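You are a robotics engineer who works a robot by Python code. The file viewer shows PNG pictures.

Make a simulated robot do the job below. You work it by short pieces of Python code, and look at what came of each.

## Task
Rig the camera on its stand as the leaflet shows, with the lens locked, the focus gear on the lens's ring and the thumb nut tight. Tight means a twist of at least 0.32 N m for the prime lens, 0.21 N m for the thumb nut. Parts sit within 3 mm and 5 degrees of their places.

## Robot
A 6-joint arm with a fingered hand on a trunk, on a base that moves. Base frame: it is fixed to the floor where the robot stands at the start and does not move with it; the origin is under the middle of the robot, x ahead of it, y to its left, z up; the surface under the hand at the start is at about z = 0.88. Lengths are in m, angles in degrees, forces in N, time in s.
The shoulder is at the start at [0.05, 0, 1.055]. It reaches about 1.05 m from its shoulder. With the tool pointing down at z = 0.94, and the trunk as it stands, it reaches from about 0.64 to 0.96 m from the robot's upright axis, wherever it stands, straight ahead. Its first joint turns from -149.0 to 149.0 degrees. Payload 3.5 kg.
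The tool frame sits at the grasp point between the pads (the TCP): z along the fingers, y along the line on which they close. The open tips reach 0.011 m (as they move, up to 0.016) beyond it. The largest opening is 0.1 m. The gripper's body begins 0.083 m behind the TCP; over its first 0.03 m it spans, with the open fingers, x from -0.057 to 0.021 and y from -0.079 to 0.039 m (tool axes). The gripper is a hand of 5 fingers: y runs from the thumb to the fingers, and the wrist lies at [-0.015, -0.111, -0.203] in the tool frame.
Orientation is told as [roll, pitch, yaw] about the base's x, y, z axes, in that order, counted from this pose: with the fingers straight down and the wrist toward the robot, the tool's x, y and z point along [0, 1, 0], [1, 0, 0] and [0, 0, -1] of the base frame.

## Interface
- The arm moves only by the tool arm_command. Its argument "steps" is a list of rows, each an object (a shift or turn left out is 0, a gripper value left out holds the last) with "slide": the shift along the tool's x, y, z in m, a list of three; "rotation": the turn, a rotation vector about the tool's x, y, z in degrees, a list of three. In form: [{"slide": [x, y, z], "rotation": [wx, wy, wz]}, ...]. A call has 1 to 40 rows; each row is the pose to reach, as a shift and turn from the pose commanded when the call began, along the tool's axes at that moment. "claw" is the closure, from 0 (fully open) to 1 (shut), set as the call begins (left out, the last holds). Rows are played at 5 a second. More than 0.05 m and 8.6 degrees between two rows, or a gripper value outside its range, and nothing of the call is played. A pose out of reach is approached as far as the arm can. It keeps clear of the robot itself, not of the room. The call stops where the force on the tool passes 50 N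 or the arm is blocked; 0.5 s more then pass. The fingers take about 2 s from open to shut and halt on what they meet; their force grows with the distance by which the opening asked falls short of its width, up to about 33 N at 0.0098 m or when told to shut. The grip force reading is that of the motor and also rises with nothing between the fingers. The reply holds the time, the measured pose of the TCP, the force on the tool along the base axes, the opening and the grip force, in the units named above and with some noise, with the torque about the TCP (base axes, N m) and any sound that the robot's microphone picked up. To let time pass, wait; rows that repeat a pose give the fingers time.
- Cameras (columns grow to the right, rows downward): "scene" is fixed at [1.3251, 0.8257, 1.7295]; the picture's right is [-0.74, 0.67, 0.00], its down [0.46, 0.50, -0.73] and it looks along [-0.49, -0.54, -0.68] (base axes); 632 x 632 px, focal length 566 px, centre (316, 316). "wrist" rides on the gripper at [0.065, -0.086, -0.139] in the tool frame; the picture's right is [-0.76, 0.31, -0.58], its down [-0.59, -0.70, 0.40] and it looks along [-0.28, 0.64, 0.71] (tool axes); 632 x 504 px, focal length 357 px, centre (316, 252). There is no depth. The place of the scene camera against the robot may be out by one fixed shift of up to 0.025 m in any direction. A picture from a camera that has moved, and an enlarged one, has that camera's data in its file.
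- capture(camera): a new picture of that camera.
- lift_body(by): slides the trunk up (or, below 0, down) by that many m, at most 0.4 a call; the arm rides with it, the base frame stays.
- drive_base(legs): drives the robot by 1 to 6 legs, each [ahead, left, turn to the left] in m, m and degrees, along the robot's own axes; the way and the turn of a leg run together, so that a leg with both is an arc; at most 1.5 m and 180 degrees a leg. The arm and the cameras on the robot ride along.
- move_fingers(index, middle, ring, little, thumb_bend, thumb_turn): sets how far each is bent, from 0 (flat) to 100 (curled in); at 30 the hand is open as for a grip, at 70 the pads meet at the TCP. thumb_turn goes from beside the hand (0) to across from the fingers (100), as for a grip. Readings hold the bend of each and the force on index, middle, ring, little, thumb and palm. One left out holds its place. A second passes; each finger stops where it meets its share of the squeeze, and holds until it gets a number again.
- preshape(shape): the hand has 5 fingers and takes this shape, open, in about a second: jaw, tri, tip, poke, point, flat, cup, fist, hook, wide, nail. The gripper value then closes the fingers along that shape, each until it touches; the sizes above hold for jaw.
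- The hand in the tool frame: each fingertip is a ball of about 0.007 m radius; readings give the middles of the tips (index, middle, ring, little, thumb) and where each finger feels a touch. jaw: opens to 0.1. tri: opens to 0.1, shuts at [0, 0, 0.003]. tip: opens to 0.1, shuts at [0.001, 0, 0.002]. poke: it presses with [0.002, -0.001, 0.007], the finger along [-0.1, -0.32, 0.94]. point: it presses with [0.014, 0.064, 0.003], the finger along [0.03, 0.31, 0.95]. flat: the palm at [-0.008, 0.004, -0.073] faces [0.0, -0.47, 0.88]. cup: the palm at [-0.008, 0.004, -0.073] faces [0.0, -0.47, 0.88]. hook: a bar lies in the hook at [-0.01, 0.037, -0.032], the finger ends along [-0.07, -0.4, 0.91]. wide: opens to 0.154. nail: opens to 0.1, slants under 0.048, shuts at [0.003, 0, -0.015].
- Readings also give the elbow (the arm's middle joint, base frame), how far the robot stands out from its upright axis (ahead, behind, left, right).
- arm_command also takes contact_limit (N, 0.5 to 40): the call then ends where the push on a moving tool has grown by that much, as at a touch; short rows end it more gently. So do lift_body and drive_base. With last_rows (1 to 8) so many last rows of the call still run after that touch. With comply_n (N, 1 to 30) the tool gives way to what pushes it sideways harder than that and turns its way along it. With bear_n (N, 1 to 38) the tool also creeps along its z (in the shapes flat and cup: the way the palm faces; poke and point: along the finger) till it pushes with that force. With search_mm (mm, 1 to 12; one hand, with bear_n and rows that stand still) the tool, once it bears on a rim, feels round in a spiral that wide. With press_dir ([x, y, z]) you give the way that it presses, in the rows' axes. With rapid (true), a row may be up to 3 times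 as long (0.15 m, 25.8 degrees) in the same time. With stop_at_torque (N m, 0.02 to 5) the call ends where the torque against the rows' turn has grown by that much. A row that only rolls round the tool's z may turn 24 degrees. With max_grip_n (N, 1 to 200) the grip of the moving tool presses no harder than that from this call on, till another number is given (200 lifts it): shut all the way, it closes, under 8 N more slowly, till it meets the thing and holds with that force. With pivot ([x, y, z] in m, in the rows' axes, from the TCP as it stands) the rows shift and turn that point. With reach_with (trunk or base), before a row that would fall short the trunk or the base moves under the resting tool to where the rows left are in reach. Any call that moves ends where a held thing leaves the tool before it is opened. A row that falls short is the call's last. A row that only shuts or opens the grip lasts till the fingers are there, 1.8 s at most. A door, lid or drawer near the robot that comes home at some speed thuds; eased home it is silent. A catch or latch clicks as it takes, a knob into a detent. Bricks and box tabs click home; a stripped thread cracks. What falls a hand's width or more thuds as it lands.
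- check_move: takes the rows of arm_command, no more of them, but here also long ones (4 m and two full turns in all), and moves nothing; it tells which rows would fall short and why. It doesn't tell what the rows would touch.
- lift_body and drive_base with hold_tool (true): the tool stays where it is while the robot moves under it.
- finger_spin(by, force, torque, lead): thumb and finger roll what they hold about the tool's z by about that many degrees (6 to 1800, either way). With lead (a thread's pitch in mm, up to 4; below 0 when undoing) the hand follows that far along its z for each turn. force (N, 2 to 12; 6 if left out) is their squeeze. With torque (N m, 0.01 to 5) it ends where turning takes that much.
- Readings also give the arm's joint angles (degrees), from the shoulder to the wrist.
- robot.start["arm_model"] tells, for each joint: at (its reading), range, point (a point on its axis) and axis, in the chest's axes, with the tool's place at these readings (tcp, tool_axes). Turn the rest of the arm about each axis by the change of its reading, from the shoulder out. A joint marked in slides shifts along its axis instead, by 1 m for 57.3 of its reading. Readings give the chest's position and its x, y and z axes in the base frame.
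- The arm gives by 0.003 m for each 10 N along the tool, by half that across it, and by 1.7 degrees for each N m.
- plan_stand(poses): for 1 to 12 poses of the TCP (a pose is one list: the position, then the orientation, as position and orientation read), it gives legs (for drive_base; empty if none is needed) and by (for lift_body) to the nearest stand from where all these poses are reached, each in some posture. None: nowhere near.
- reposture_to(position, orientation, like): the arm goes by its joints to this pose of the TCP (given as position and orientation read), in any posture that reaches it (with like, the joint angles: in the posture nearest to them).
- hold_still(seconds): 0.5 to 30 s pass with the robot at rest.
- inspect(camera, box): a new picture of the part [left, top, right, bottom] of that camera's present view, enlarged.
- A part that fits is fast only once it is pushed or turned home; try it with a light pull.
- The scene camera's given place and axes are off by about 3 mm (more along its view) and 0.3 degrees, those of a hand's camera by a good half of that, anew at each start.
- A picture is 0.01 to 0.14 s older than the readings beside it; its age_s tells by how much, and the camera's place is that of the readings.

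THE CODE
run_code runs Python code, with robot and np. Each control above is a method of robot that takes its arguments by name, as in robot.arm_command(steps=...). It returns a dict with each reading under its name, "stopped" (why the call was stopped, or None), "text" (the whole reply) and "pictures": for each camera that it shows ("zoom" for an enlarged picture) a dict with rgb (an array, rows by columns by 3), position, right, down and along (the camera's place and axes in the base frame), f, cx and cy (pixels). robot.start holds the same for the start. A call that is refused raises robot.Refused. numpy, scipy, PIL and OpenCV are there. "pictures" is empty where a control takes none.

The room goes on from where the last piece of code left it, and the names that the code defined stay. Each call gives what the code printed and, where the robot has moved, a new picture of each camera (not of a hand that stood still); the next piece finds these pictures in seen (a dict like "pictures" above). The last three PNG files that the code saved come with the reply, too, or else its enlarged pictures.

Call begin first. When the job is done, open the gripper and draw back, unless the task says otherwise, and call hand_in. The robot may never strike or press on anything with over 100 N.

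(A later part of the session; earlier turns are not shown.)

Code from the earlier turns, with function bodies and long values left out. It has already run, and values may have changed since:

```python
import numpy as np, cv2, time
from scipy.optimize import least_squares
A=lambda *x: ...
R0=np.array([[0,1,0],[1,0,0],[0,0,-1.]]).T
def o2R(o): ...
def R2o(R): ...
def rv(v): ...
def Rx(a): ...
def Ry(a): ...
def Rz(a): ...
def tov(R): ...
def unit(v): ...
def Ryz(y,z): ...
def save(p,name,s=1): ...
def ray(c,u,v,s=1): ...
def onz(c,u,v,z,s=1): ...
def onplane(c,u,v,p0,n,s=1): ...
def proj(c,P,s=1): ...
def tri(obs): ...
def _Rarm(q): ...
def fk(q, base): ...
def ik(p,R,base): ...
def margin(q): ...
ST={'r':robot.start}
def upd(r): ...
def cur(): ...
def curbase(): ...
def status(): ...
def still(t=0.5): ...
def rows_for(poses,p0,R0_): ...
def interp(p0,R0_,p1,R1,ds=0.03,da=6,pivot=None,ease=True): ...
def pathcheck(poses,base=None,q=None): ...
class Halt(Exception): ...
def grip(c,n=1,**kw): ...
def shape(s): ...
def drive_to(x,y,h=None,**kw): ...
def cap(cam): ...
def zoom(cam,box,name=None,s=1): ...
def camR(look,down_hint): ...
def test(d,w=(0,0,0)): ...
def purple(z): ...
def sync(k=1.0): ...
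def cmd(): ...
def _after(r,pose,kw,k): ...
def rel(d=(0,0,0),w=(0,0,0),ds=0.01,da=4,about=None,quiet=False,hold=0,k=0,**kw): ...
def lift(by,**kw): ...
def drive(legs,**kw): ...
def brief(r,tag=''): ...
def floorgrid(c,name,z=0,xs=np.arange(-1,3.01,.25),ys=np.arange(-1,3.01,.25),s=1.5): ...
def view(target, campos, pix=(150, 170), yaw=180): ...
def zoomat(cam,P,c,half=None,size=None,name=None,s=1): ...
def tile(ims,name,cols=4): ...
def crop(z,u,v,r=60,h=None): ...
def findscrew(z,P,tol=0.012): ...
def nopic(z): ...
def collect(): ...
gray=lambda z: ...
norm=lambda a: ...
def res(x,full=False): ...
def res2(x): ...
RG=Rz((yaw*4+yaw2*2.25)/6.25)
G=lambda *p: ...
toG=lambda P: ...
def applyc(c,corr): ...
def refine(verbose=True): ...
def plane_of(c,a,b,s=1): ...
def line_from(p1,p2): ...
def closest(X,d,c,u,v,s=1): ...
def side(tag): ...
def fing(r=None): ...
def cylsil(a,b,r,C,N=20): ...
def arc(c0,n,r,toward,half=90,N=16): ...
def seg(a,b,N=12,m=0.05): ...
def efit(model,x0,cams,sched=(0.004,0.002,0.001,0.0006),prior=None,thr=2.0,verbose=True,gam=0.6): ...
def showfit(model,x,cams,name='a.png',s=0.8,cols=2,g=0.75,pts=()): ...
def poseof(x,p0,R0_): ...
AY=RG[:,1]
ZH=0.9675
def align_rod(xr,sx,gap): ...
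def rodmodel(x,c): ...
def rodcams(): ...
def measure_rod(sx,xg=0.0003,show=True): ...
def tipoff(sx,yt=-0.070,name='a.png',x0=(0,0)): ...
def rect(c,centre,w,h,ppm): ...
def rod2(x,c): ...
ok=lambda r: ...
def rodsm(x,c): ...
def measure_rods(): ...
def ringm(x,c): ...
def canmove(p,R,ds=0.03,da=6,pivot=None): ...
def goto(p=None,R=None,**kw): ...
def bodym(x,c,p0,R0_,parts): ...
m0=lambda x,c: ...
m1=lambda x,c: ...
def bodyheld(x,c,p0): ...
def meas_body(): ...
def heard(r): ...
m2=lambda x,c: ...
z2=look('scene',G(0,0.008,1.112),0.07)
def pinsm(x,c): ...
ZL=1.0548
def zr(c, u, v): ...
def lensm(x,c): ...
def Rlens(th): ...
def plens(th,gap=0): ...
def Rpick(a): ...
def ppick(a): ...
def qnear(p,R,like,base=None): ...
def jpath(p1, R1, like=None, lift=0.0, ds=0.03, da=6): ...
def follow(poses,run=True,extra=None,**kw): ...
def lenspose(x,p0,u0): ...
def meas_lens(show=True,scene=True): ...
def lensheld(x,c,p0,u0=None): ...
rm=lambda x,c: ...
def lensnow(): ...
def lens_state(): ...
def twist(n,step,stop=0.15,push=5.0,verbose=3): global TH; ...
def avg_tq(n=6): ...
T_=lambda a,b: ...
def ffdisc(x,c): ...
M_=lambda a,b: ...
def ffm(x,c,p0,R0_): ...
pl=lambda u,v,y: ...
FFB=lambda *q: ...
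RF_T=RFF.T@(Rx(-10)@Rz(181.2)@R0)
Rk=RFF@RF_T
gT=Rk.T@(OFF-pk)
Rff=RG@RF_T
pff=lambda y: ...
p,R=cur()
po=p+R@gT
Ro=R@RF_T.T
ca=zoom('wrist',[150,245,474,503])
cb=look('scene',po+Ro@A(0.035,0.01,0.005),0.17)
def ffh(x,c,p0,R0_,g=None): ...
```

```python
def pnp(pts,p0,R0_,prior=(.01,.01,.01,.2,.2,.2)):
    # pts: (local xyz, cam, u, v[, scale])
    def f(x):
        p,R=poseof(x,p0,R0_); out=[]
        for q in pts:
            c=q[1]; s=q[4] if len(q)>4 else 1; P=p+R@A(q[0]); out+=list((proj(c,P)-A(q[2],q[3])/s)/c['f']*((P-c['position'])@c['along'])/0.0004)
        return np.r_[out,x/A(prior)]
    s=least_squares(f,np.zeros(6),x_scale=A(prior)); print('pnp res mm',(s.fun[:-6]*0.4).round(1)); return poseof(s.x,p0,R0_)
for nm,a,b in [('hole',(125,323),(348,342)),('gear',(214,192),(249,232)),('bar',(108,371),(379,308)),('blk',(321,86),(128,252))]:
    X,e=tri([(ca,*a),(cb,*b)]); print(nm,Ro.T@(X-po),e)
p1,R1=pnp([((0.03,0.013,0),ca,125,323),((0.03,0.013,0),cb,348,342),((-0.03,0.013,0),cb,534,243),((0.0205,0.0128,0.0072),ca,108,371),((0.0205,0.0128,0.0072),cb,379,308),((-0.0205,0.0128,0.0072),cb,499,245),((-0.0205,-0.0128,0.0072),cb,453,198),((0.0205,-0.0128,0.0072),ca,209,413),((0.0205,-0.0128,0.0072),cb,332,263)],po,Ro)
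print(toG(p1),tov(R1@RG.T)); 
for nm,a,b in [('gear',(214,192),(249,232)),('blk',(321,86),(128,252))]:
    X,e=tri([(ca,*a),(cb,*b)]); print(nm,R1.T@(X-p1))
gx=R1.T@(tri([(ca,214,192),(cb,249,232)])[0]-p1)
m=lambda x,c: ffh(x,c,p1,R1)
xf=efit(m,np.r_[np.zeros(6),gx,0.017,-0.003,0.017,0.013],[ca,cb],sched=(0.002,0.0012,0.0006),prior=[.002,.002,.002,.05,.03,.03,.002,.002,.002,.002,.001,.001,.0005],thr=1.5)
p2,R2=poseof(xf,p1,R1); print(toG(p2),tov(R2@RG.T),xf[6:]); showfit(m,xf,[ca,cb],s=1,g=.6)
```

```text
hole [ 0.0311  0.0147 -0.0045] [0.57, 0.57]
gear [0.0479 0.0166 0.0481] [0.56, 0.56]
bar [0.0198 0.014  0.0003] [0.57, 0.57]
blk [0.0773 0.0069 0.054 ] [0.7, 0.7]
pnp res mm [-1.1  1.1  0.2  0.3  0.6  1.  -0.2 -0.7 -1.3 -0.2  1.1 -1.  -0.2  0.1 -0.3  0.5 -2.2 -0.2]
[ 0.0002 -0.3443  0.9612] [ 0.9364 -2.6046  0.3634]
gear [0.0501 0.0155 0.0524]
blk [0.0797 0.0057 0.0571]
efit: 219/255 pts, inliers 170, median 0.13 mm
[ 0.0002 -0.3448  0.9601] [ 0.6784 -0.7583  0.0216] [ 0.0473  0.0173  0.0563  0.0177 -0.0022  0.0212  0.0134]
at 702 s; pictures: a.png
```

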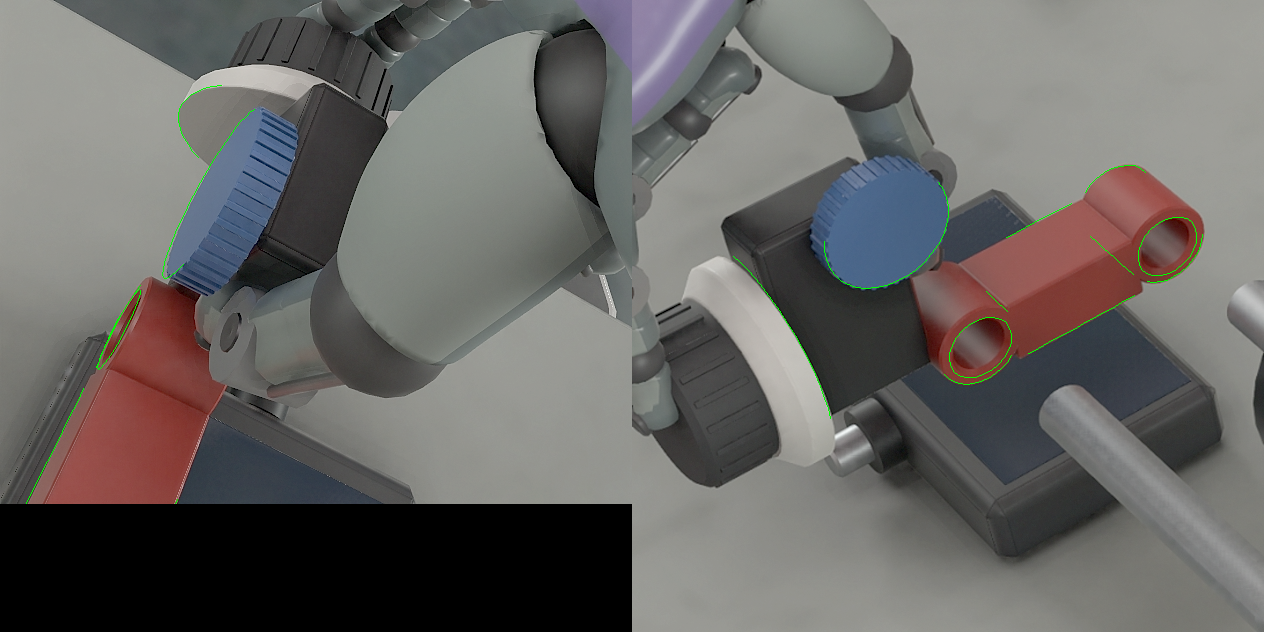

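```python
FG=xf[6:].copy(); p,R=cur(); gT=R.T@(p2-p); RF_T=R2.T@R
def ffnow(): p,R=cur(); return p+R@gT,R@RF_T.T
rel(G(-0.001,-0.318,ZH-0.0015)-p2,tov(RG@R2.T),about=p2,ds=0.006,quiet=True); still()
def rodends(x,c):
    L=[]; C=c['position']
    for k,sx in enumerate((-1,1)):
        if c['cam']=='wrist' and sx<0: continue
        a=G(sx*0.03,-0.07,ZH); e=G(sx*0.03,-0.29,ZH)+RG@x[3*k:3*k+3]; u=unit(e-a)
        L+=cylsil(e-(0.05 if sx>0 else 0.012)*u,e-0.002*u,0.0075,C,14)+[arc(e-0.0003*u,u,0.0073,C-e,70,12)]
    return L
def meas_ff(show=True):
    po,Ro=ffnow(); cams=[zoom('wrist',[70,245,394,503]),look('scene',po+Ro@A(0.025,0.025,0.005),0.18)]
    m=lambda x,c: ffh(x,c,po,Ro,FG)
    x=efit(m,np.zeros(6),cams,sched=(0.002,0.0012,0.0006),prior=[.002,.002,.002,.02,.02,.02],thr=1.5); p,R=poseof(x,po,Ro)
    xe=efit(rodends,A(-0.6,-0.5,-1.3,-1.4,-0.8,-1.6)/1000,cams,sched=(0.002,0.001,0.0006),prior=[.001,.001,.0005]*2,thr=1.2)
    print('clamp',toG(p),tov(R@RG.T),'holes',toG(p+R@A(-0.03,0.013,0)),toG(p+R@A(0.03,0.013,0))); print('rod ends',A(-0.03,-0.29,ZH)+xe[:3],A(0.03,-0.29,ZH)+xe[3:])
    if show: showfit(lambda _,c: m(x,c)+rodends(xe,c),x,cams,s=1,g=.6)
    return p,R,xe
p2,R2,xe=meas_ff()
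```

```text
efit: 197/255 pts, inliers 133, median 0.17 mm
efit: 119/120 pts, inliers 101, median 0.05 mm
clamp [-0.0006 -0.3188  0.9645] [0.4804 0.0352 0.5118] holes [-0.0307 -0.3061  0.9646] [ 0.0293 -0.3055  0.9646]
rod ends [-0.0303 -0.2905  0.9661] [ 0.0288 -0.2908  0.966 ]
at 704 s; pictures: scene, wrist, a.png
```

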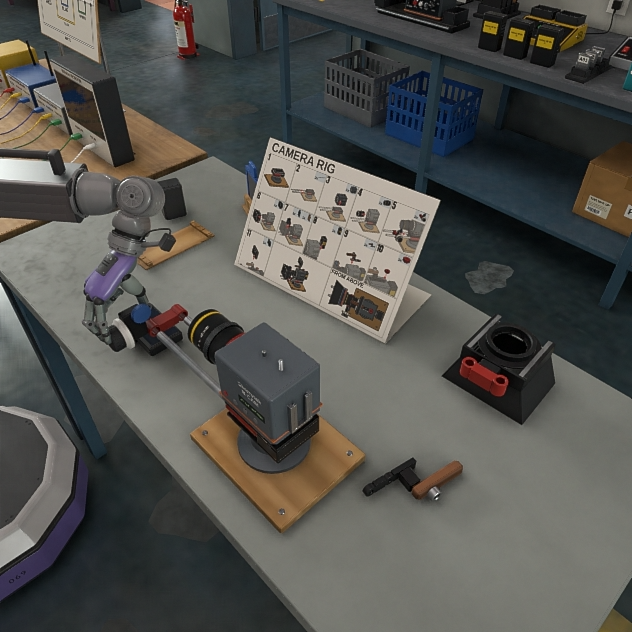

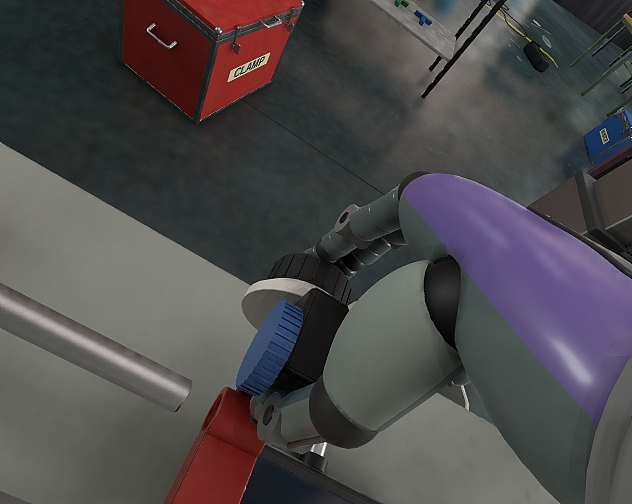

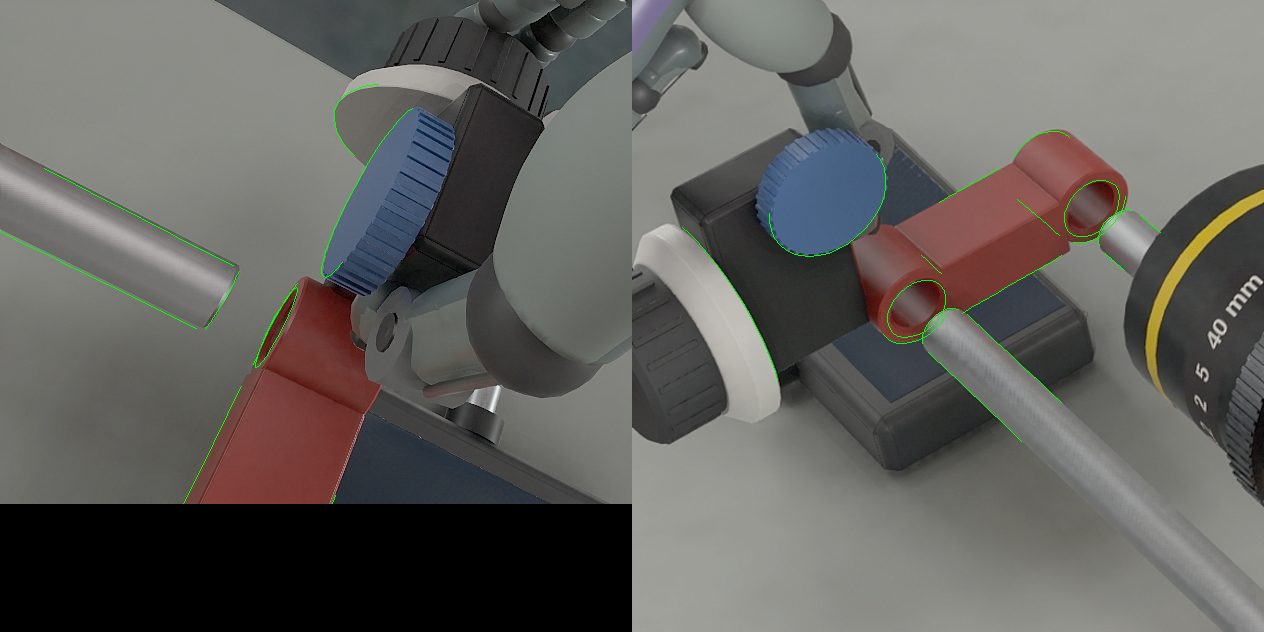

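```python
rel(RG@A(0,0.010,0.0015),tov(RG@R2.T)*0.7,about=p2,ds=0.005,quiet=True); still(); p2,R2,xe=meas_ff(False)
e=A((xe[0]+xe[3])/2,0,ZH+(xe[2]+xe[5])/2)-toG(p2+R2@A(0,0.013,0))*A(1,0,1); print('err',e*1000)
if np.linalg.norm(e)>0.001: rel(RG@e*0.7,quiet=True)
r=rel(AY*0.022,ds=0.0015,contact_limit=3); brief(still()); print(toG(ffnow()[0]))
look('scene',ffnow()[0]+A(0.02,0.02,0),0.18,'a.png')
```

```text
efit: 202/255 pts, inliers 126, median 0.22 mm
efit: 120/120 pts, inliers 114, median 0.06 mm
clamp [-0.0009 -0.3075  0.9663] [-0.9645  0.1731 -0.4973] holes [-0.0308 -0.2943  0.9662] [ 0.0292 -0.2948  0.966 ]
rod ends [-0.0303 -0.2905  0.9661] [ 0.029  -0.2898  0.9666]
err [0.1476 0.     0.2183]
rel t=708.6 p=[1.0866, 0.0802, 1.0019] o=[9.1, 0.5, 1.0] F=[0.0, -0.4, -3.9] T=[-0.03, -0.12, 0.03] w=0.0604 g=21.8 touch: [[0.0077, 0.0351, -0.0011], [-0.0084, 0.036, 0.0047], -, -, [0.0006, -0.0352, 0.0032]]
 t=709.1 p=[1.0866, 0.0801, 1.0018] o=[9.1, 0.6, 1.1] F=[0.05, -0.36, -3.79] T=[-0.01, -0.06, 0.0] w=0.0604 g=22.2 touch: [[0.0085, 0.0351, -0.0017], [-0.0076, 0.0359, 0.0052], -, -, [0.0002, -0.0354, 0.003]]
[-0.0003 -0.285   0.9658]
at 709 s; pictures: scene, wrist, a.png
```

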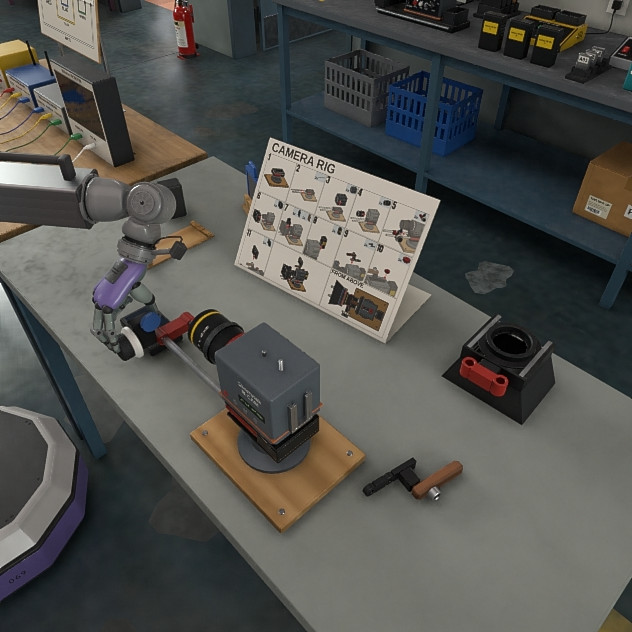

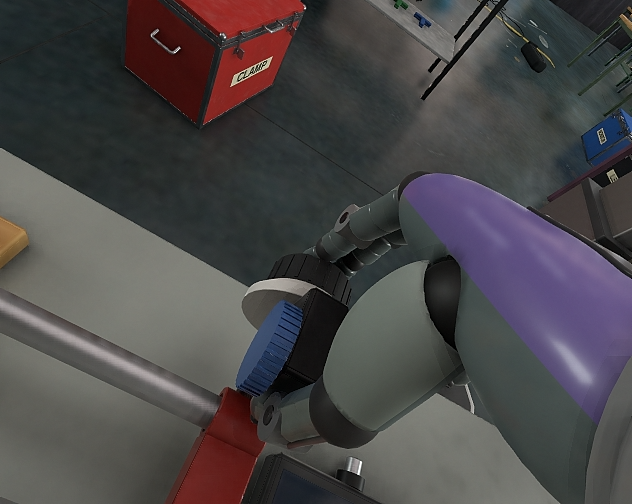

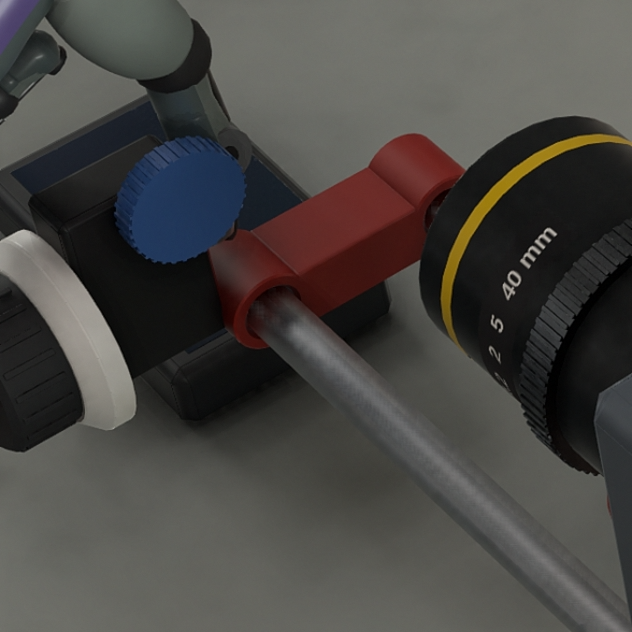

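```python
for i in range(4):
    r=rel(AY*0.024+A(0,0,0.0002),ds=0.002,contact_limit=4,quiet=True); r2=still(); print(toG(ffnow()[0]),RG.T@A(r2['mean force']),r2['torque'],r['stopped'],heard(r))
    if r['stopped'] or 'short' in r['text']: break
status()
```

```text
[-0.0005 -0.2621  0.9657] [ 0.2633  0.1127 -3.82  ] [0.0, -0.08, 0.0] None []
[-0.0013 -0.2372  0.9658] [ 0.1718 -0.2949 -3.42  ] [-0.01, -0.07, -0.04] None []
[-0.0002 -0.2127  0.965 ] [ 0.254  -0.2172 -3.4   ] [-0.01, -0.11, 0.0] None []
[-0.0003 -0.1902  0.9651] [ 0.1927  0.0946 -3.45  ] [-0.03, -0.06, 0.0] None []
q [53.4, 89.4, 0.0, 18.5, -35.0, -103.4, 124.5] base [  1.5048  -0.5171 180.       1.2097] ff [14.0, 11.3, 0.0, 0.0, 25.1, 0.1] bend [45.0, 43.0, 100.0, 100.0, 46.0, 99.0] tri
at 723 s; pictures: scene, wrist
```

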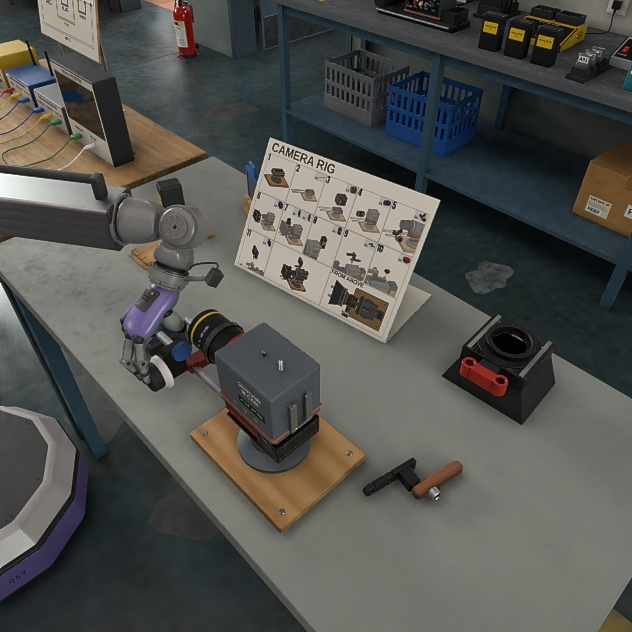

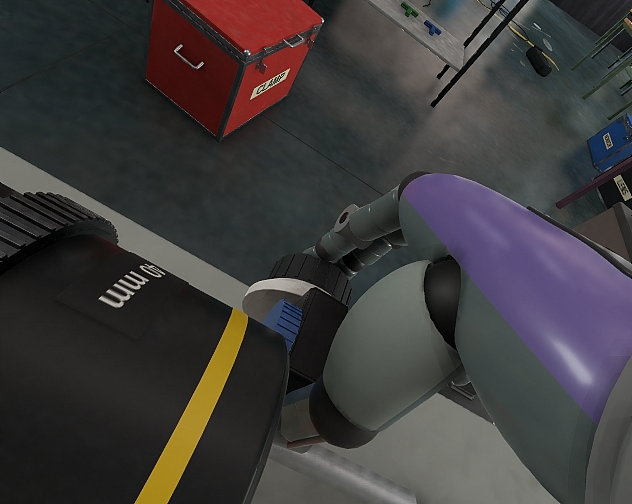

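```python
grip(0.12,n=3,max_grip_n=200)
R=cur()[1]; r=rel(-R[:,2]*0.02-AY*0.012,ds=0.004,contact_limit=2.5)
r=rel(-R[:,2]*0.06-AY*0.03,ds=0.008,contact_limit=2.5); assert not r['stopped']
goto(A(1.06,0.0,1.10),Rz(70)@R0,quiet=True); drive_to(1.58,-0.10,hold_tool=True); status()
shape('point'); Rpt=RG@Rx(8)@Rz(90)@R0; TIP=A(0.0138,0.0618,-0.0037); print(Rpt, ST['r']['fingertips'])
goto(G(0.052,-0.25,1.06)-Rpt@TIP,Rpt); still()
```

```text
grip t=725.1 p=[1.0823, 0.1753, 1.0019] o=[9.2, 0.7, 1.0] F=[0.37, 0.13, -1.11] T=[-0.02, 0.01, 0.01] w=0.0808 g=0.0 
  ff [0.0, 0.0, 0.0, 0.0, 0.1, 0.1]
rel t=727.3 p=[1.0843, 0.1622, 1.0224] o=[9.2, 0.7, 1.0] F=[0.1, 0.1, -0.5] T=[-0.02, -0.02, -0.02] w=0.0808 g=0.0 
rel t=730.9 p=[1.0859, 0.12, 1.0804] o=[9.3, 0.7, 1.0] F=[-0.3, 0.0, 0.0] T=[-0.02, 0.03, -0.02] w=0.0808 g=0.1 
drive t=744.1 p=[1.0593, -0.0086, 1.1005] o=[0.0, -0.1, 69.9] F=[0.6, 1.0, 0.1] T=[-0.02, 0.0, 0.01] w=0.0808 g=0.1 
  base [  1.5799  -0.108  179.9      1.2112]
q [-1.1, 100.7, 0.0, 1.2, -37.0, -111.1, 100.5] base [  1.5799  -0.108  179.9      1.2112] ff [0.0, 0.1, 0.0, 0.0, 0.0, 0.0] bend [36.0, 35.0, 93.0, 96.0, 35.0, 98.0] tri
[[-0.9996 -0.0278 -0.0039]
 [-0.0281  0.9899  0.1391]
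 [ 0.      0.1392 -0.9903]] [[0.0133, 0.0658, -0.0037], [-0.0093, -0.0186, -0.0409], [-0.0232, -0.0202, -0.0428], [-0.0345, -0.0173, -0.0463], [0.0192, 0.0316, -0.0242]]
Traceback (most recent call last):
  File "code112", line 6, in <module>
    goto(G(0.052,-0.25,1.06)-Rpt@TIP,Rpt); still()
    ~~~~^^^^^^^^^^^^^^^^^^^^^^^^^^^^^^^^^
Halt: check_move: row 2, 3, 4 (row 2: joint 3 at its end (1 is at the shoulder); short by 0.021 m and 5.0 degrees; the last pose is in reach with the trunk moved by -0.2 m; with reach_with the robot looks for a place from which the rows are in reach)
at 746 s; pictures: scene, wrist
```

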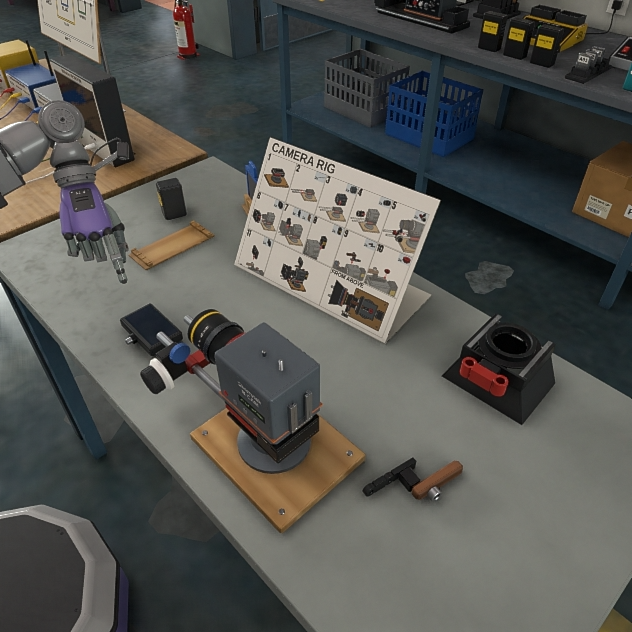

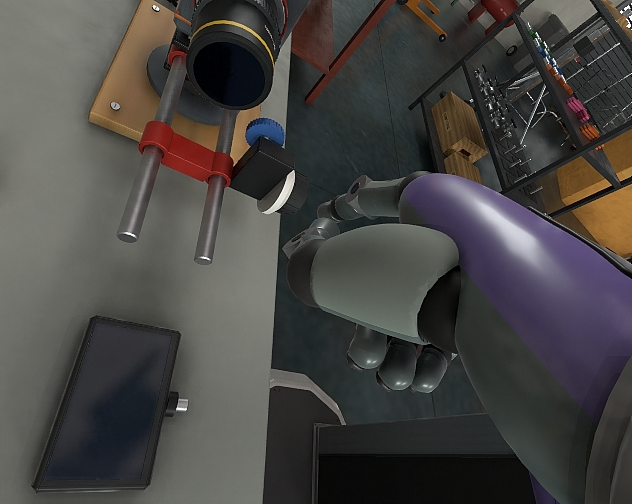

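```python
TIP=A(ST['r']['fingertips'][0]); drive_to(1.70,-0.02,hold_tool=True)
goto(G(0.052,-0.25,1.05)-Rpt@TIP,Rpt,quiet=True); goto(G(0.052,-0.235,0.982)-Rpt@TIP,Rpt,ds=0.015); still()
def ffs(x,c,y0):
    p,R=poseof(x,G(0,y0,ZH-0.001),RG); B=lambda *q:p+R@A(*q); L=[]; C=c['position']; Y=R[:,1]; gx,gy,gz,gr,dy,dz,hl=FG
    if c['cam']=='scene':
        L+=[arc(B(gx,gy,gz),Y,gr,R@A(0.6,0,-1),70,24),arc(B(0.0795,dy,dz),R[:,0],0.0298,R@A(0,0.7,0.7),55,20),arc(B(0.03,hl-0.0004,0),Y,0.0118,R@A(1,0,0.2),45,10)]
    else:
        L+=[arc(B(sx*0.03,-hl+0.0004,0),Y,0.0118,R@A(sx*0.2-0.4,0,0.3),60,12) for sx in(-1,)]+[seg(B(-0.019,-hl+0.0003,-0.0108),B(0.019,-hl+0.0003,-0.0108),12),seg(B(-0.019,hl-0.0003,0.0072),B(0.019,hl-0.0003,0.0072),12)]
    return L
def meas_ffs(y0,show=True):
    co=refine(False); cams=[applyc(look('wrist',G(0.02,y0,0.985),0.16),co),look('scene',G(0.04,y0,1.0),0.17)]
    m=lambda x,c: ffs(x,c,y0); x=efit(m,np.zeros(6),cams,sched=(0.003,0.0015,0.0007),prior=[.0005,.003,.0007,.02,.02,.02],thr=1.5); p,R=poseof(x,G(0,y0,ZH-0.001),RG)
    print('clamp',toG(p),tov(R@RG.T),'gear face',toG(p+R@FG[:3]))
    if show: showfit(m,x,cams,s=1,g=.6)
    return toG(p),toG(p+R@FG[:3])
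pc,gf=meas_ffs(-0.190)
```

```text
drive t=749.4 p=[1.0606, -0.0076, 1.1008] o=[-0.1, -0.1, 70.0] F=[0.5, 0.2, -0.5] T=[0.03, 0.03, 0.0] w=0.0 g=0.1 
  base [  1.6997  -0.0211 180.1      1.2104]
goto t=754.0 p=[1.0751, 0.0696, 0.9703] o=[0.2, -7.6, 91.6] F=[-0.3, -0.1, -1.3] T=[-0.01, 0.01, -0.01] w=0.0 g=0.0 
efit: 72/90 pts, inliers 50, median 0.14 mm
clamp [ 0.0007 -0.1901  0.9671] [-0.2816  2.9377  0.5911] gear face [ 0.0507 -0.1722  1.0208]
at 754 s; pictures: scene, wrist, a.png
```

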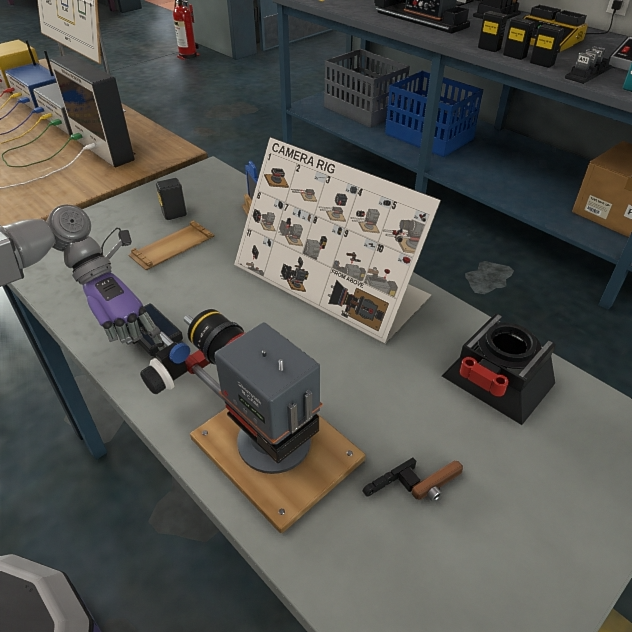

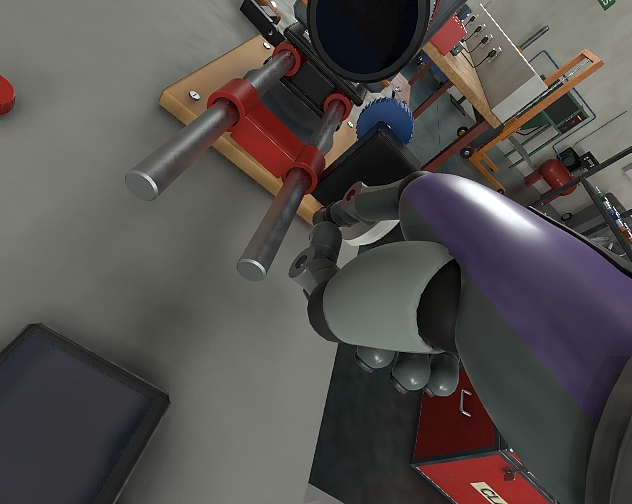

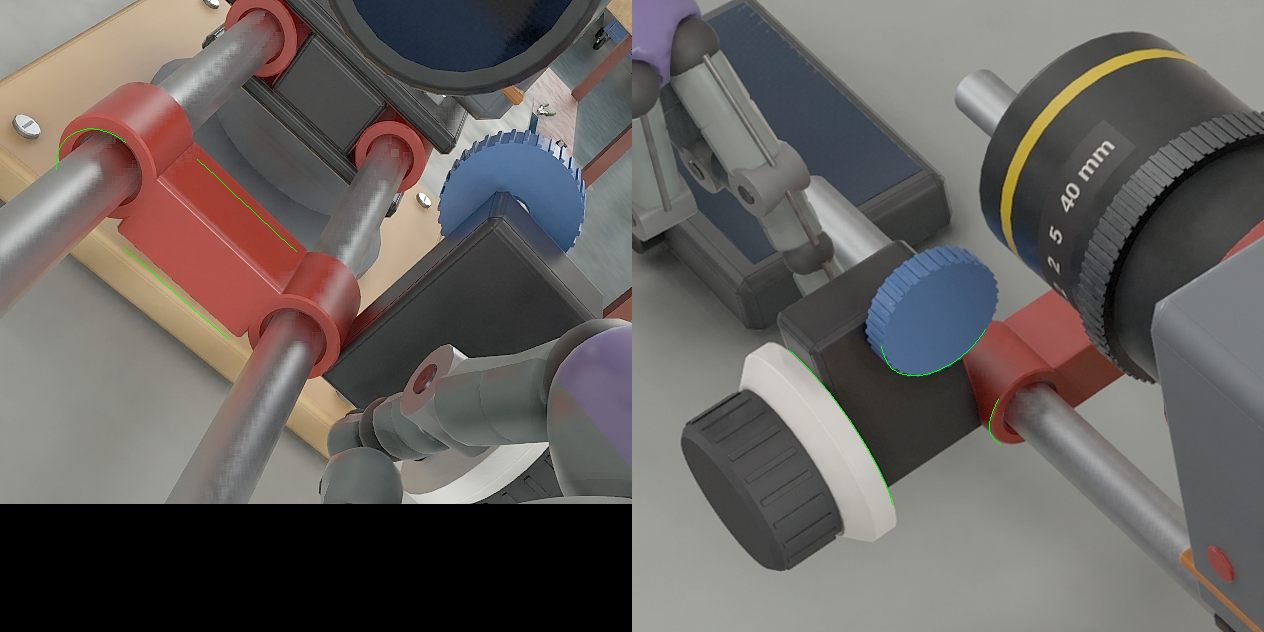

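```python
tipG=lambda: toG(cur()[0]+cur()[1]@A(ST['r']['fingertips'][0]))
rel(RG@A(-0.002,0.018,-0.004),ds=0.004,contact_limit=3,quiet=True); print(tipG())
for i in range(3):
    r=rel(AY*0.019,ds=0.002,contact_limit=4,quiet=True); r2=still(); print(tipG(),RG.T@A(r2['mean force']),r2.get('touch'),r['stopped'],heard(r))
    if r['stopped'] or 'short' in r['text']: break
pc,gf=meas_ffs(tipG()[1]+0.019)
```

```text
[ 0.0488 -0.2191  0.9766]
[ 0.0474 -0.2063  0.9759] [ 0.2087 -4.6777 -0.39  ] [[0.0096, 0.069, 0.0008], None, None, None, None] stopped in row 10: the force on the tool changed by as much as was asked; the commanded pose now lies on the row's line, as far along as the tool got []
efit: 86/90 pts, inliers 73, median 0.11 mm
clamp [ 0.0004 -0.1862  0.9686] [-0.1592  3.2676  1.9895] gear face [ 0.0502 -0.1672  1.0221]
at 759 s; pictures: scene, wrist, a.png
```

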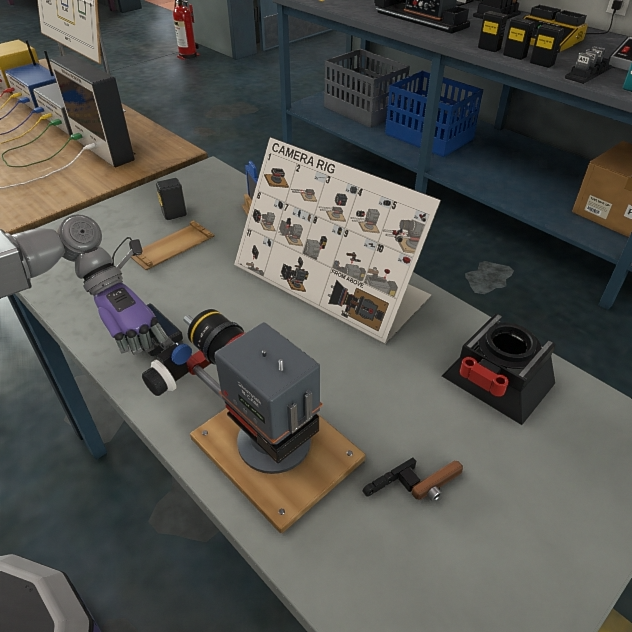

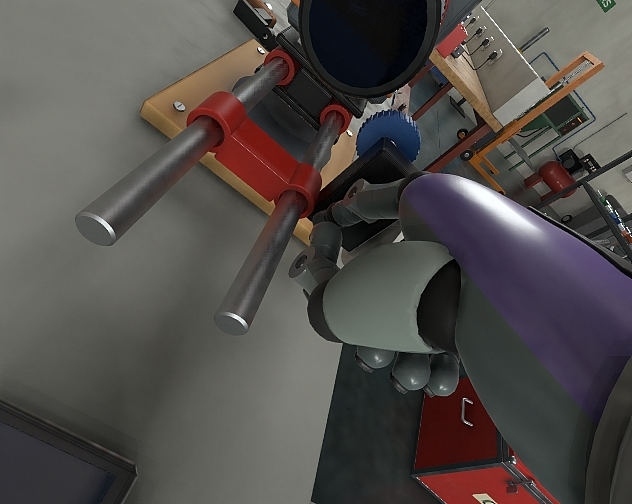

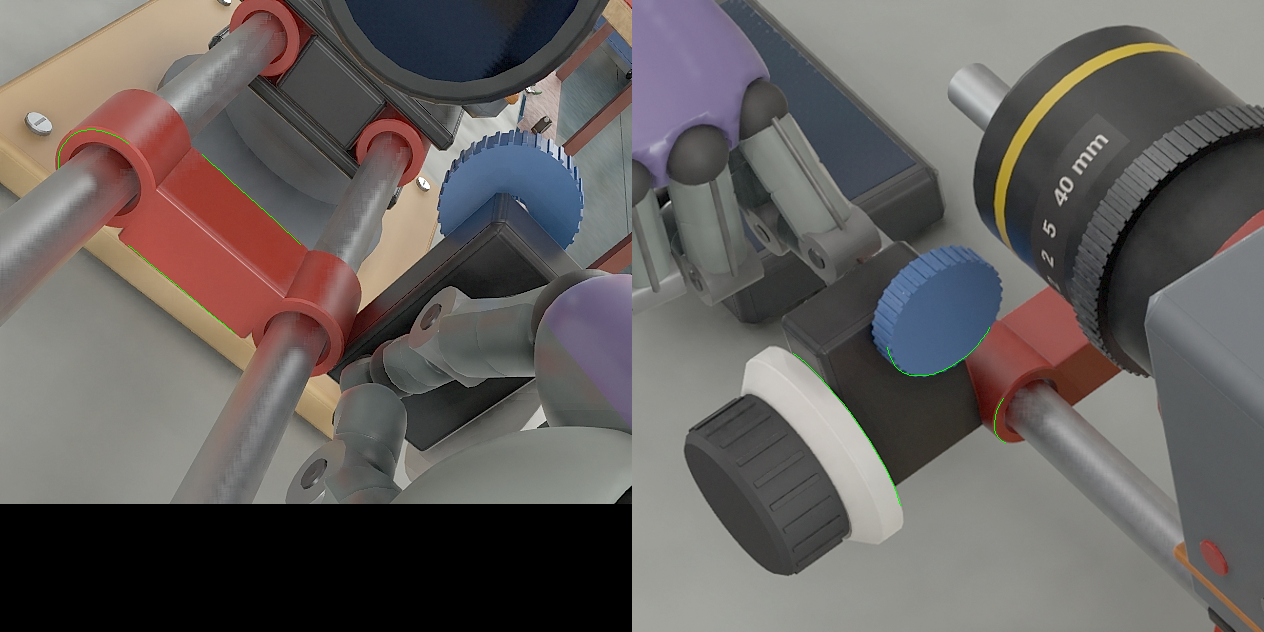

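```python
rel(-AY*0.03,ds=0.006,quiet=True); rel((0,0,0.04),ds=0.01,quiet=True)
Rpt=RG@Ry(-13)@Rx(18)@Rz(90)@R0
tips=A(ST['r']['fingertips']); print([(RG.T@Rpt@(t-tips[0])).round(3) for t in tips])
goto(G(0.009,-0.235,1.02)-Rpt@TIP,Rpt,quiet=True); r=goto(G(0.009,-0.225,0.9705)-Rpt@TIP,Rpt,ds=0.008,contact_limit=2.5); print(tipG()); status()
look('wrist',G(0.0,-0.22,0.975),0.14,'a.png')
```

```text
[array([0., 0., 0.]), array([ 0.02 , -0.09 ,  0.019]), array([ 0.033, -0.093,  0.027]), array([ 0.042, -0.092,  0.033]), array([-0.006, -0.036,  0.009])]
goto t=765.9 p=[1.0381, 0.0827, 0.9505] o=[-13.8, -17.6, 95.7] F=[0.6, 0.3, 0.6] T=[0.0, -0.03, 0.02] w=0.0932 g=0.0 
[ 0.0079 -0.2283  0.9696]
q [-6.0, 80.8, 0.0, 9.0, -54.2, -95.8, 89.5] base [  1.6995  -0.0212 180.1      1.2091] ff [0.0, 0.0, 0.0, 0.1, 0.0, 0.0] bend [27.0, 100.0, 100.0, 100.0, 100.0, 87.0] point
at 766 s; pictures: scene, wrist, a.png
```

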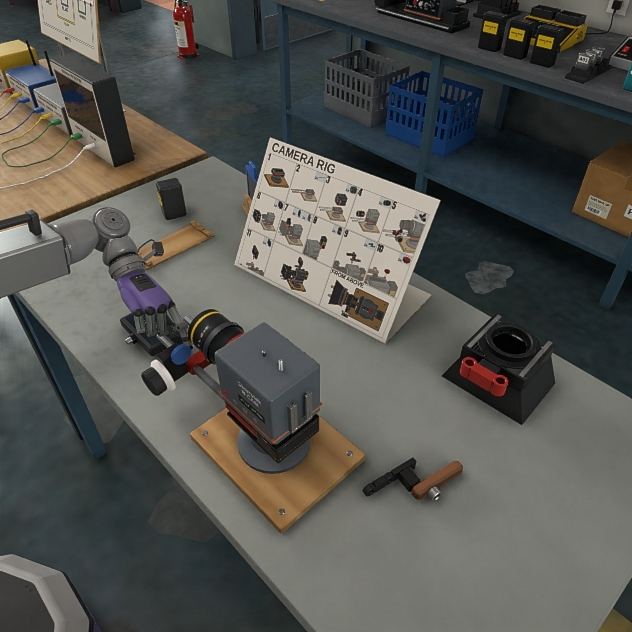

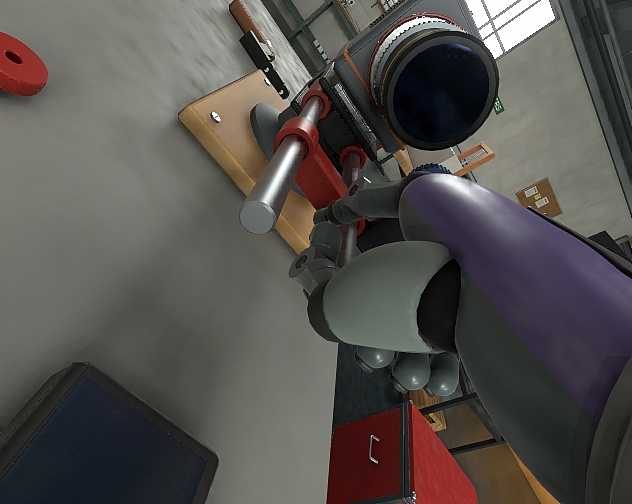

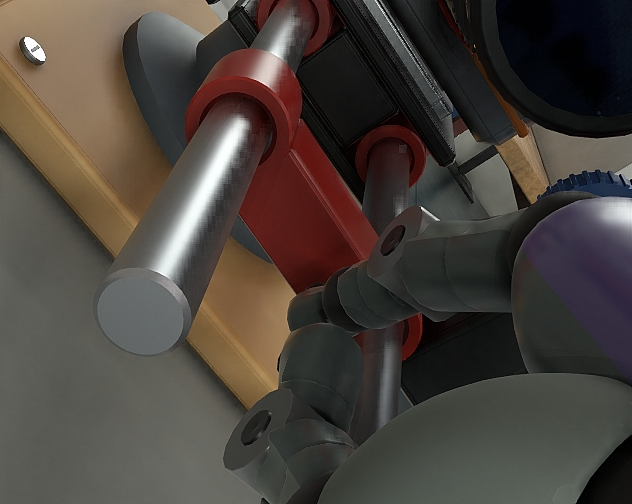

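```python
rel(RG@A(0.0005,0.012,-0.001),ds=0.004,contact_limit=3,quiet=True)
for i in range(3):
    r=rel(AY*0.019,ds=0.002,contact_limit=7,quiet=True); r2=still(); print(tipG(),RG.T@A(r2['mean force']),r2.get('touch'),r['stopped'],heard(r))
    if r['stopped'] or 'short' in r['text']: break
pc,gf=meas_ffs(tipG()[1]+0.0195)
```

```text
[ 0.0085 -0.1979  0.9664] [ 0.0109 -2.4613 -0.68  ] [[0.0106, 0.0685, 0.0005], None, None, None, None] None []
[ 0.0108 -0.1781  0.9685] [ 0.2811 -1.3884 -0.08  ] [[0.01, 0.0689, 0.0014], None, None, None, None] None []
[ 0.0082 -0.1588  0.9691] [-0.0071 -2.3907 -0.45  ] [[0.0108, 0.0711, -0.0004], None, None, None, None] None []
efit: 71/90 pts, inliers 50, median 0.16 mm
clamp [-0.0003 -0.1392  0.9655] [-0.9847  2.1184  0.189 ] gear face [ 0.049  -0.1209  1.0197]
at 776 s; pictures: scene, wrist, a.png
```

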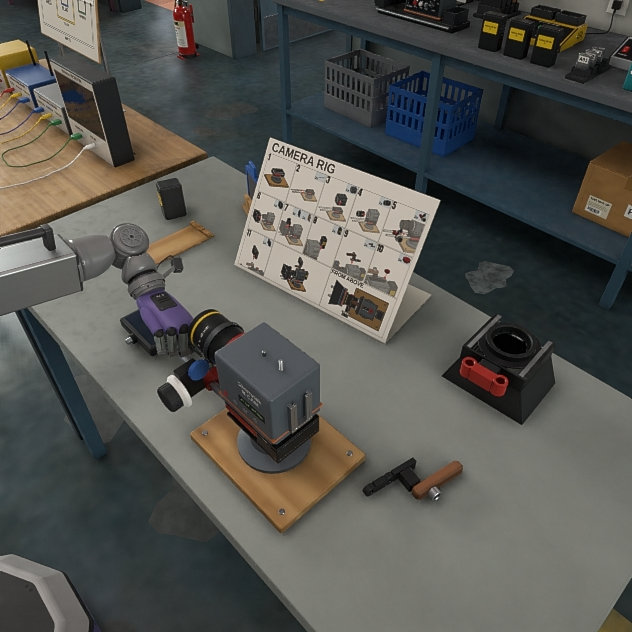

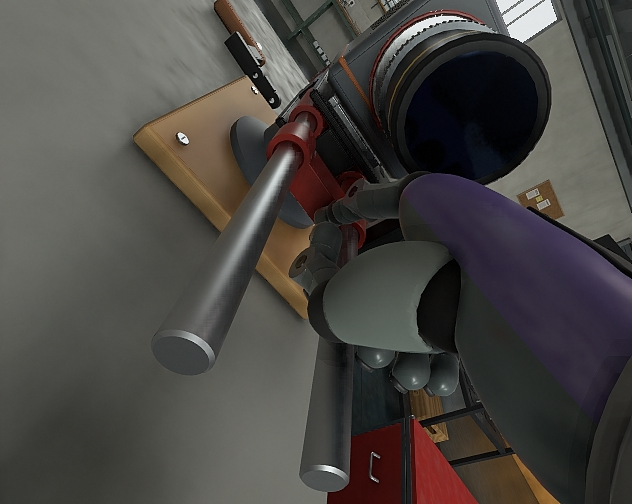

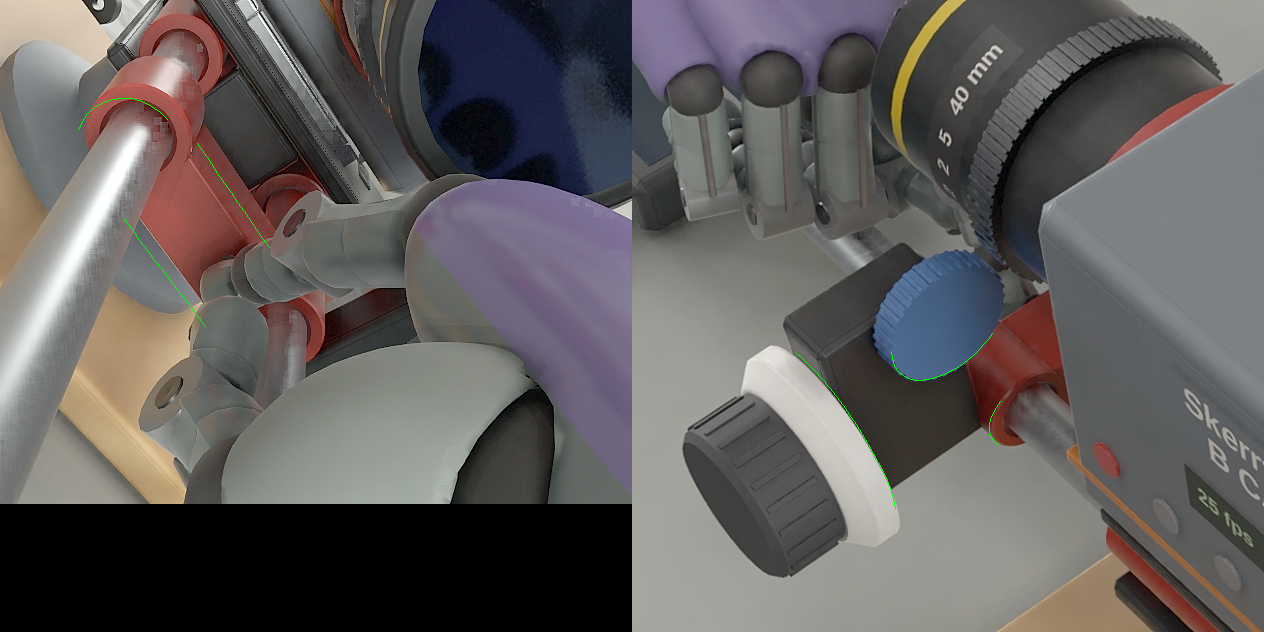

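```python
r=rel(AY*0.009,ds=0.001,contact_limit=5,quiet=True); r2=still(); print(tipG(),RG.T@A(r2['mean force']),r2.get('touch'),r['stopped'],heard(r),heard(r2))
PUSH_END=cmd(); tip_end=tipG()
rel(-AY*0.05,ds=0.006,quiet=True); rel((0,0,0.06),ds=0.01,quiet=True); goto(cmd()[0]+A(0,0,0.06),quiet=True)
p,R=view(G(0.035,-0.115,1.03),G(0.13,-0.115,1.27),(170,150),175); print(p,R2o(R)); goto(A(1.08,0.12,1.16),Rz(140)@R0,quiet=True); drive_to(1.76,0.05,hold_tool=True); goto(p,R); still()
co=refine(); ca=applyc(look('wrist',G(0.035,-0.12,1.02),0.13),co)
def gears(y0): return [circle(G(0.0495,y0+y,1.0215),AY,0.0177) for y in (0.0173,0.0093)]+[circle(G(0,y,ZL),AY,0.0376) for y in(-0.111,-0.120)]
draw(bright(ca,.6),'a.png',[],s=1.5)
```

```text
[ 0.0103 -0.1498  0.9683] [ 0.4596 -2.5139 -0.63  ] [[0.0103, 0.0692, 0.0013], None, None, None, None] None [] []
[1.1063 0.3456 1.1237] [ -8.1092  18.7845 171.5619]
drive t=789.4 p=[1.0808, 0.1202, 1.1604] o=[-0.1, 0.1, 139.9] F=[-0.4, 0.1, -0.2] T=[0.03, 0.03, -0.03] w=0.0931 g=0.0 
  base [  1.7595   0.0525 179.8      1.211 ]
goto t=792.6 p=[1.1046, 0.3438, 1.1307] o=[-7.3, 17.1, 172.5] F=[0.7, -12.2, 26.7] T=[-0.64, 1.96, 0.82] w=0.0001 g=0.0 touch: [[0.0248, 0.0717, -0.0017], -, -, -, -]
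refine n 1 [-0.09 -0.12 -0.06] [-0.02  0.01  0.01] res 0.1
at 793 s; pictures: scene, wrist, a.png
```

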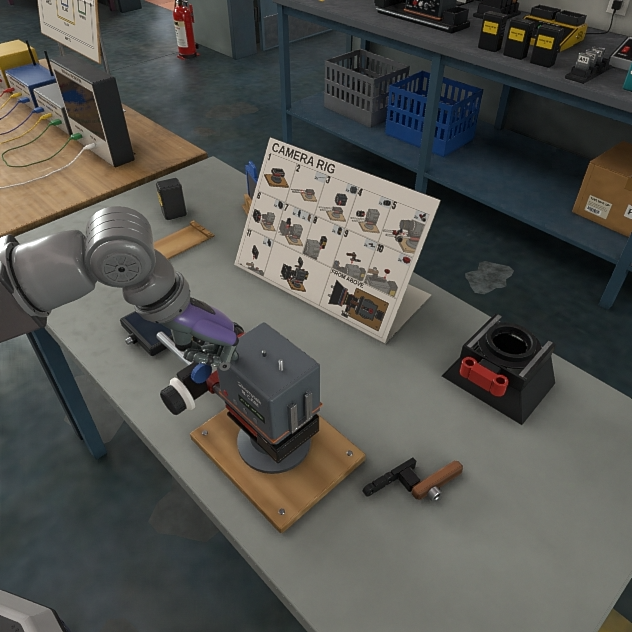

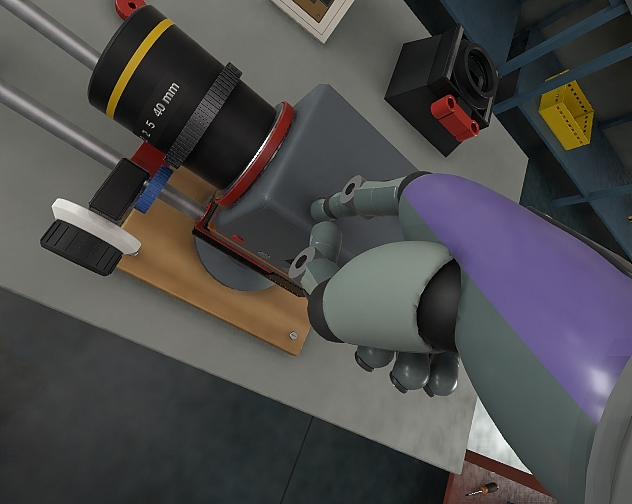

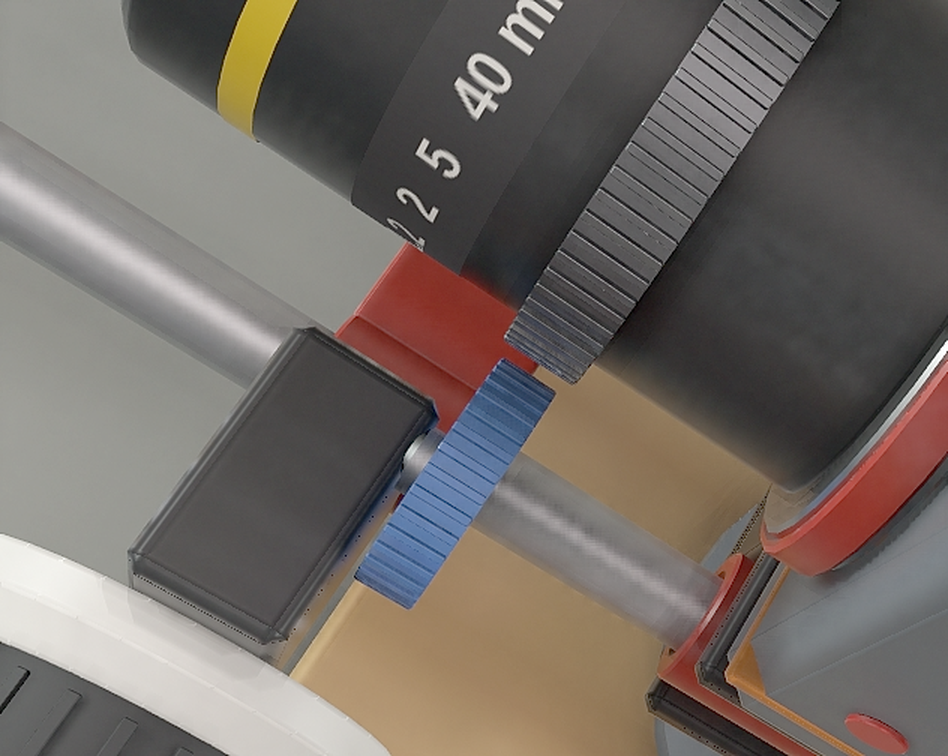

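```python
r=rel((0.01,0,0.06),ds=0.01); sync(); brief(still())
zb=look('scene',G(0,0.008,1.112),0.07); print([toG(closest(G(0,y,1.1),A(0,0,1),zb,*proj(z2,G(-0.0004,y,z))))for y,z in((-0.01,1.1161),)])
tile([draw(zb,None,[],[G(-0.0004,-0.01,1.1161),G(-0.0005,0.027,1.1259)],s=0.7)],'a.png',1)
```

```text
rel t=795.0 p=[1.1118, 0.3466, 1.1782] o=[-9.0, 20.5, 170.3] F=[-0.1, 0.6, 0.0] T=[-0.02, 0.03, 0.0] w=0.0001 g=0.0 
 t=795.5 p=[1.1119, 0.3465, 1.178] o=[-8.9, 20.6, 170.3] F=[0.23, -0.09, 0.03] T=[0.02, -0.03, -0.01] w=0.0001 g=0.0 
[array([-0.    , -0.01  ,  1.1163])]
at 795 s; pictures: scene, wrist, a.png
```

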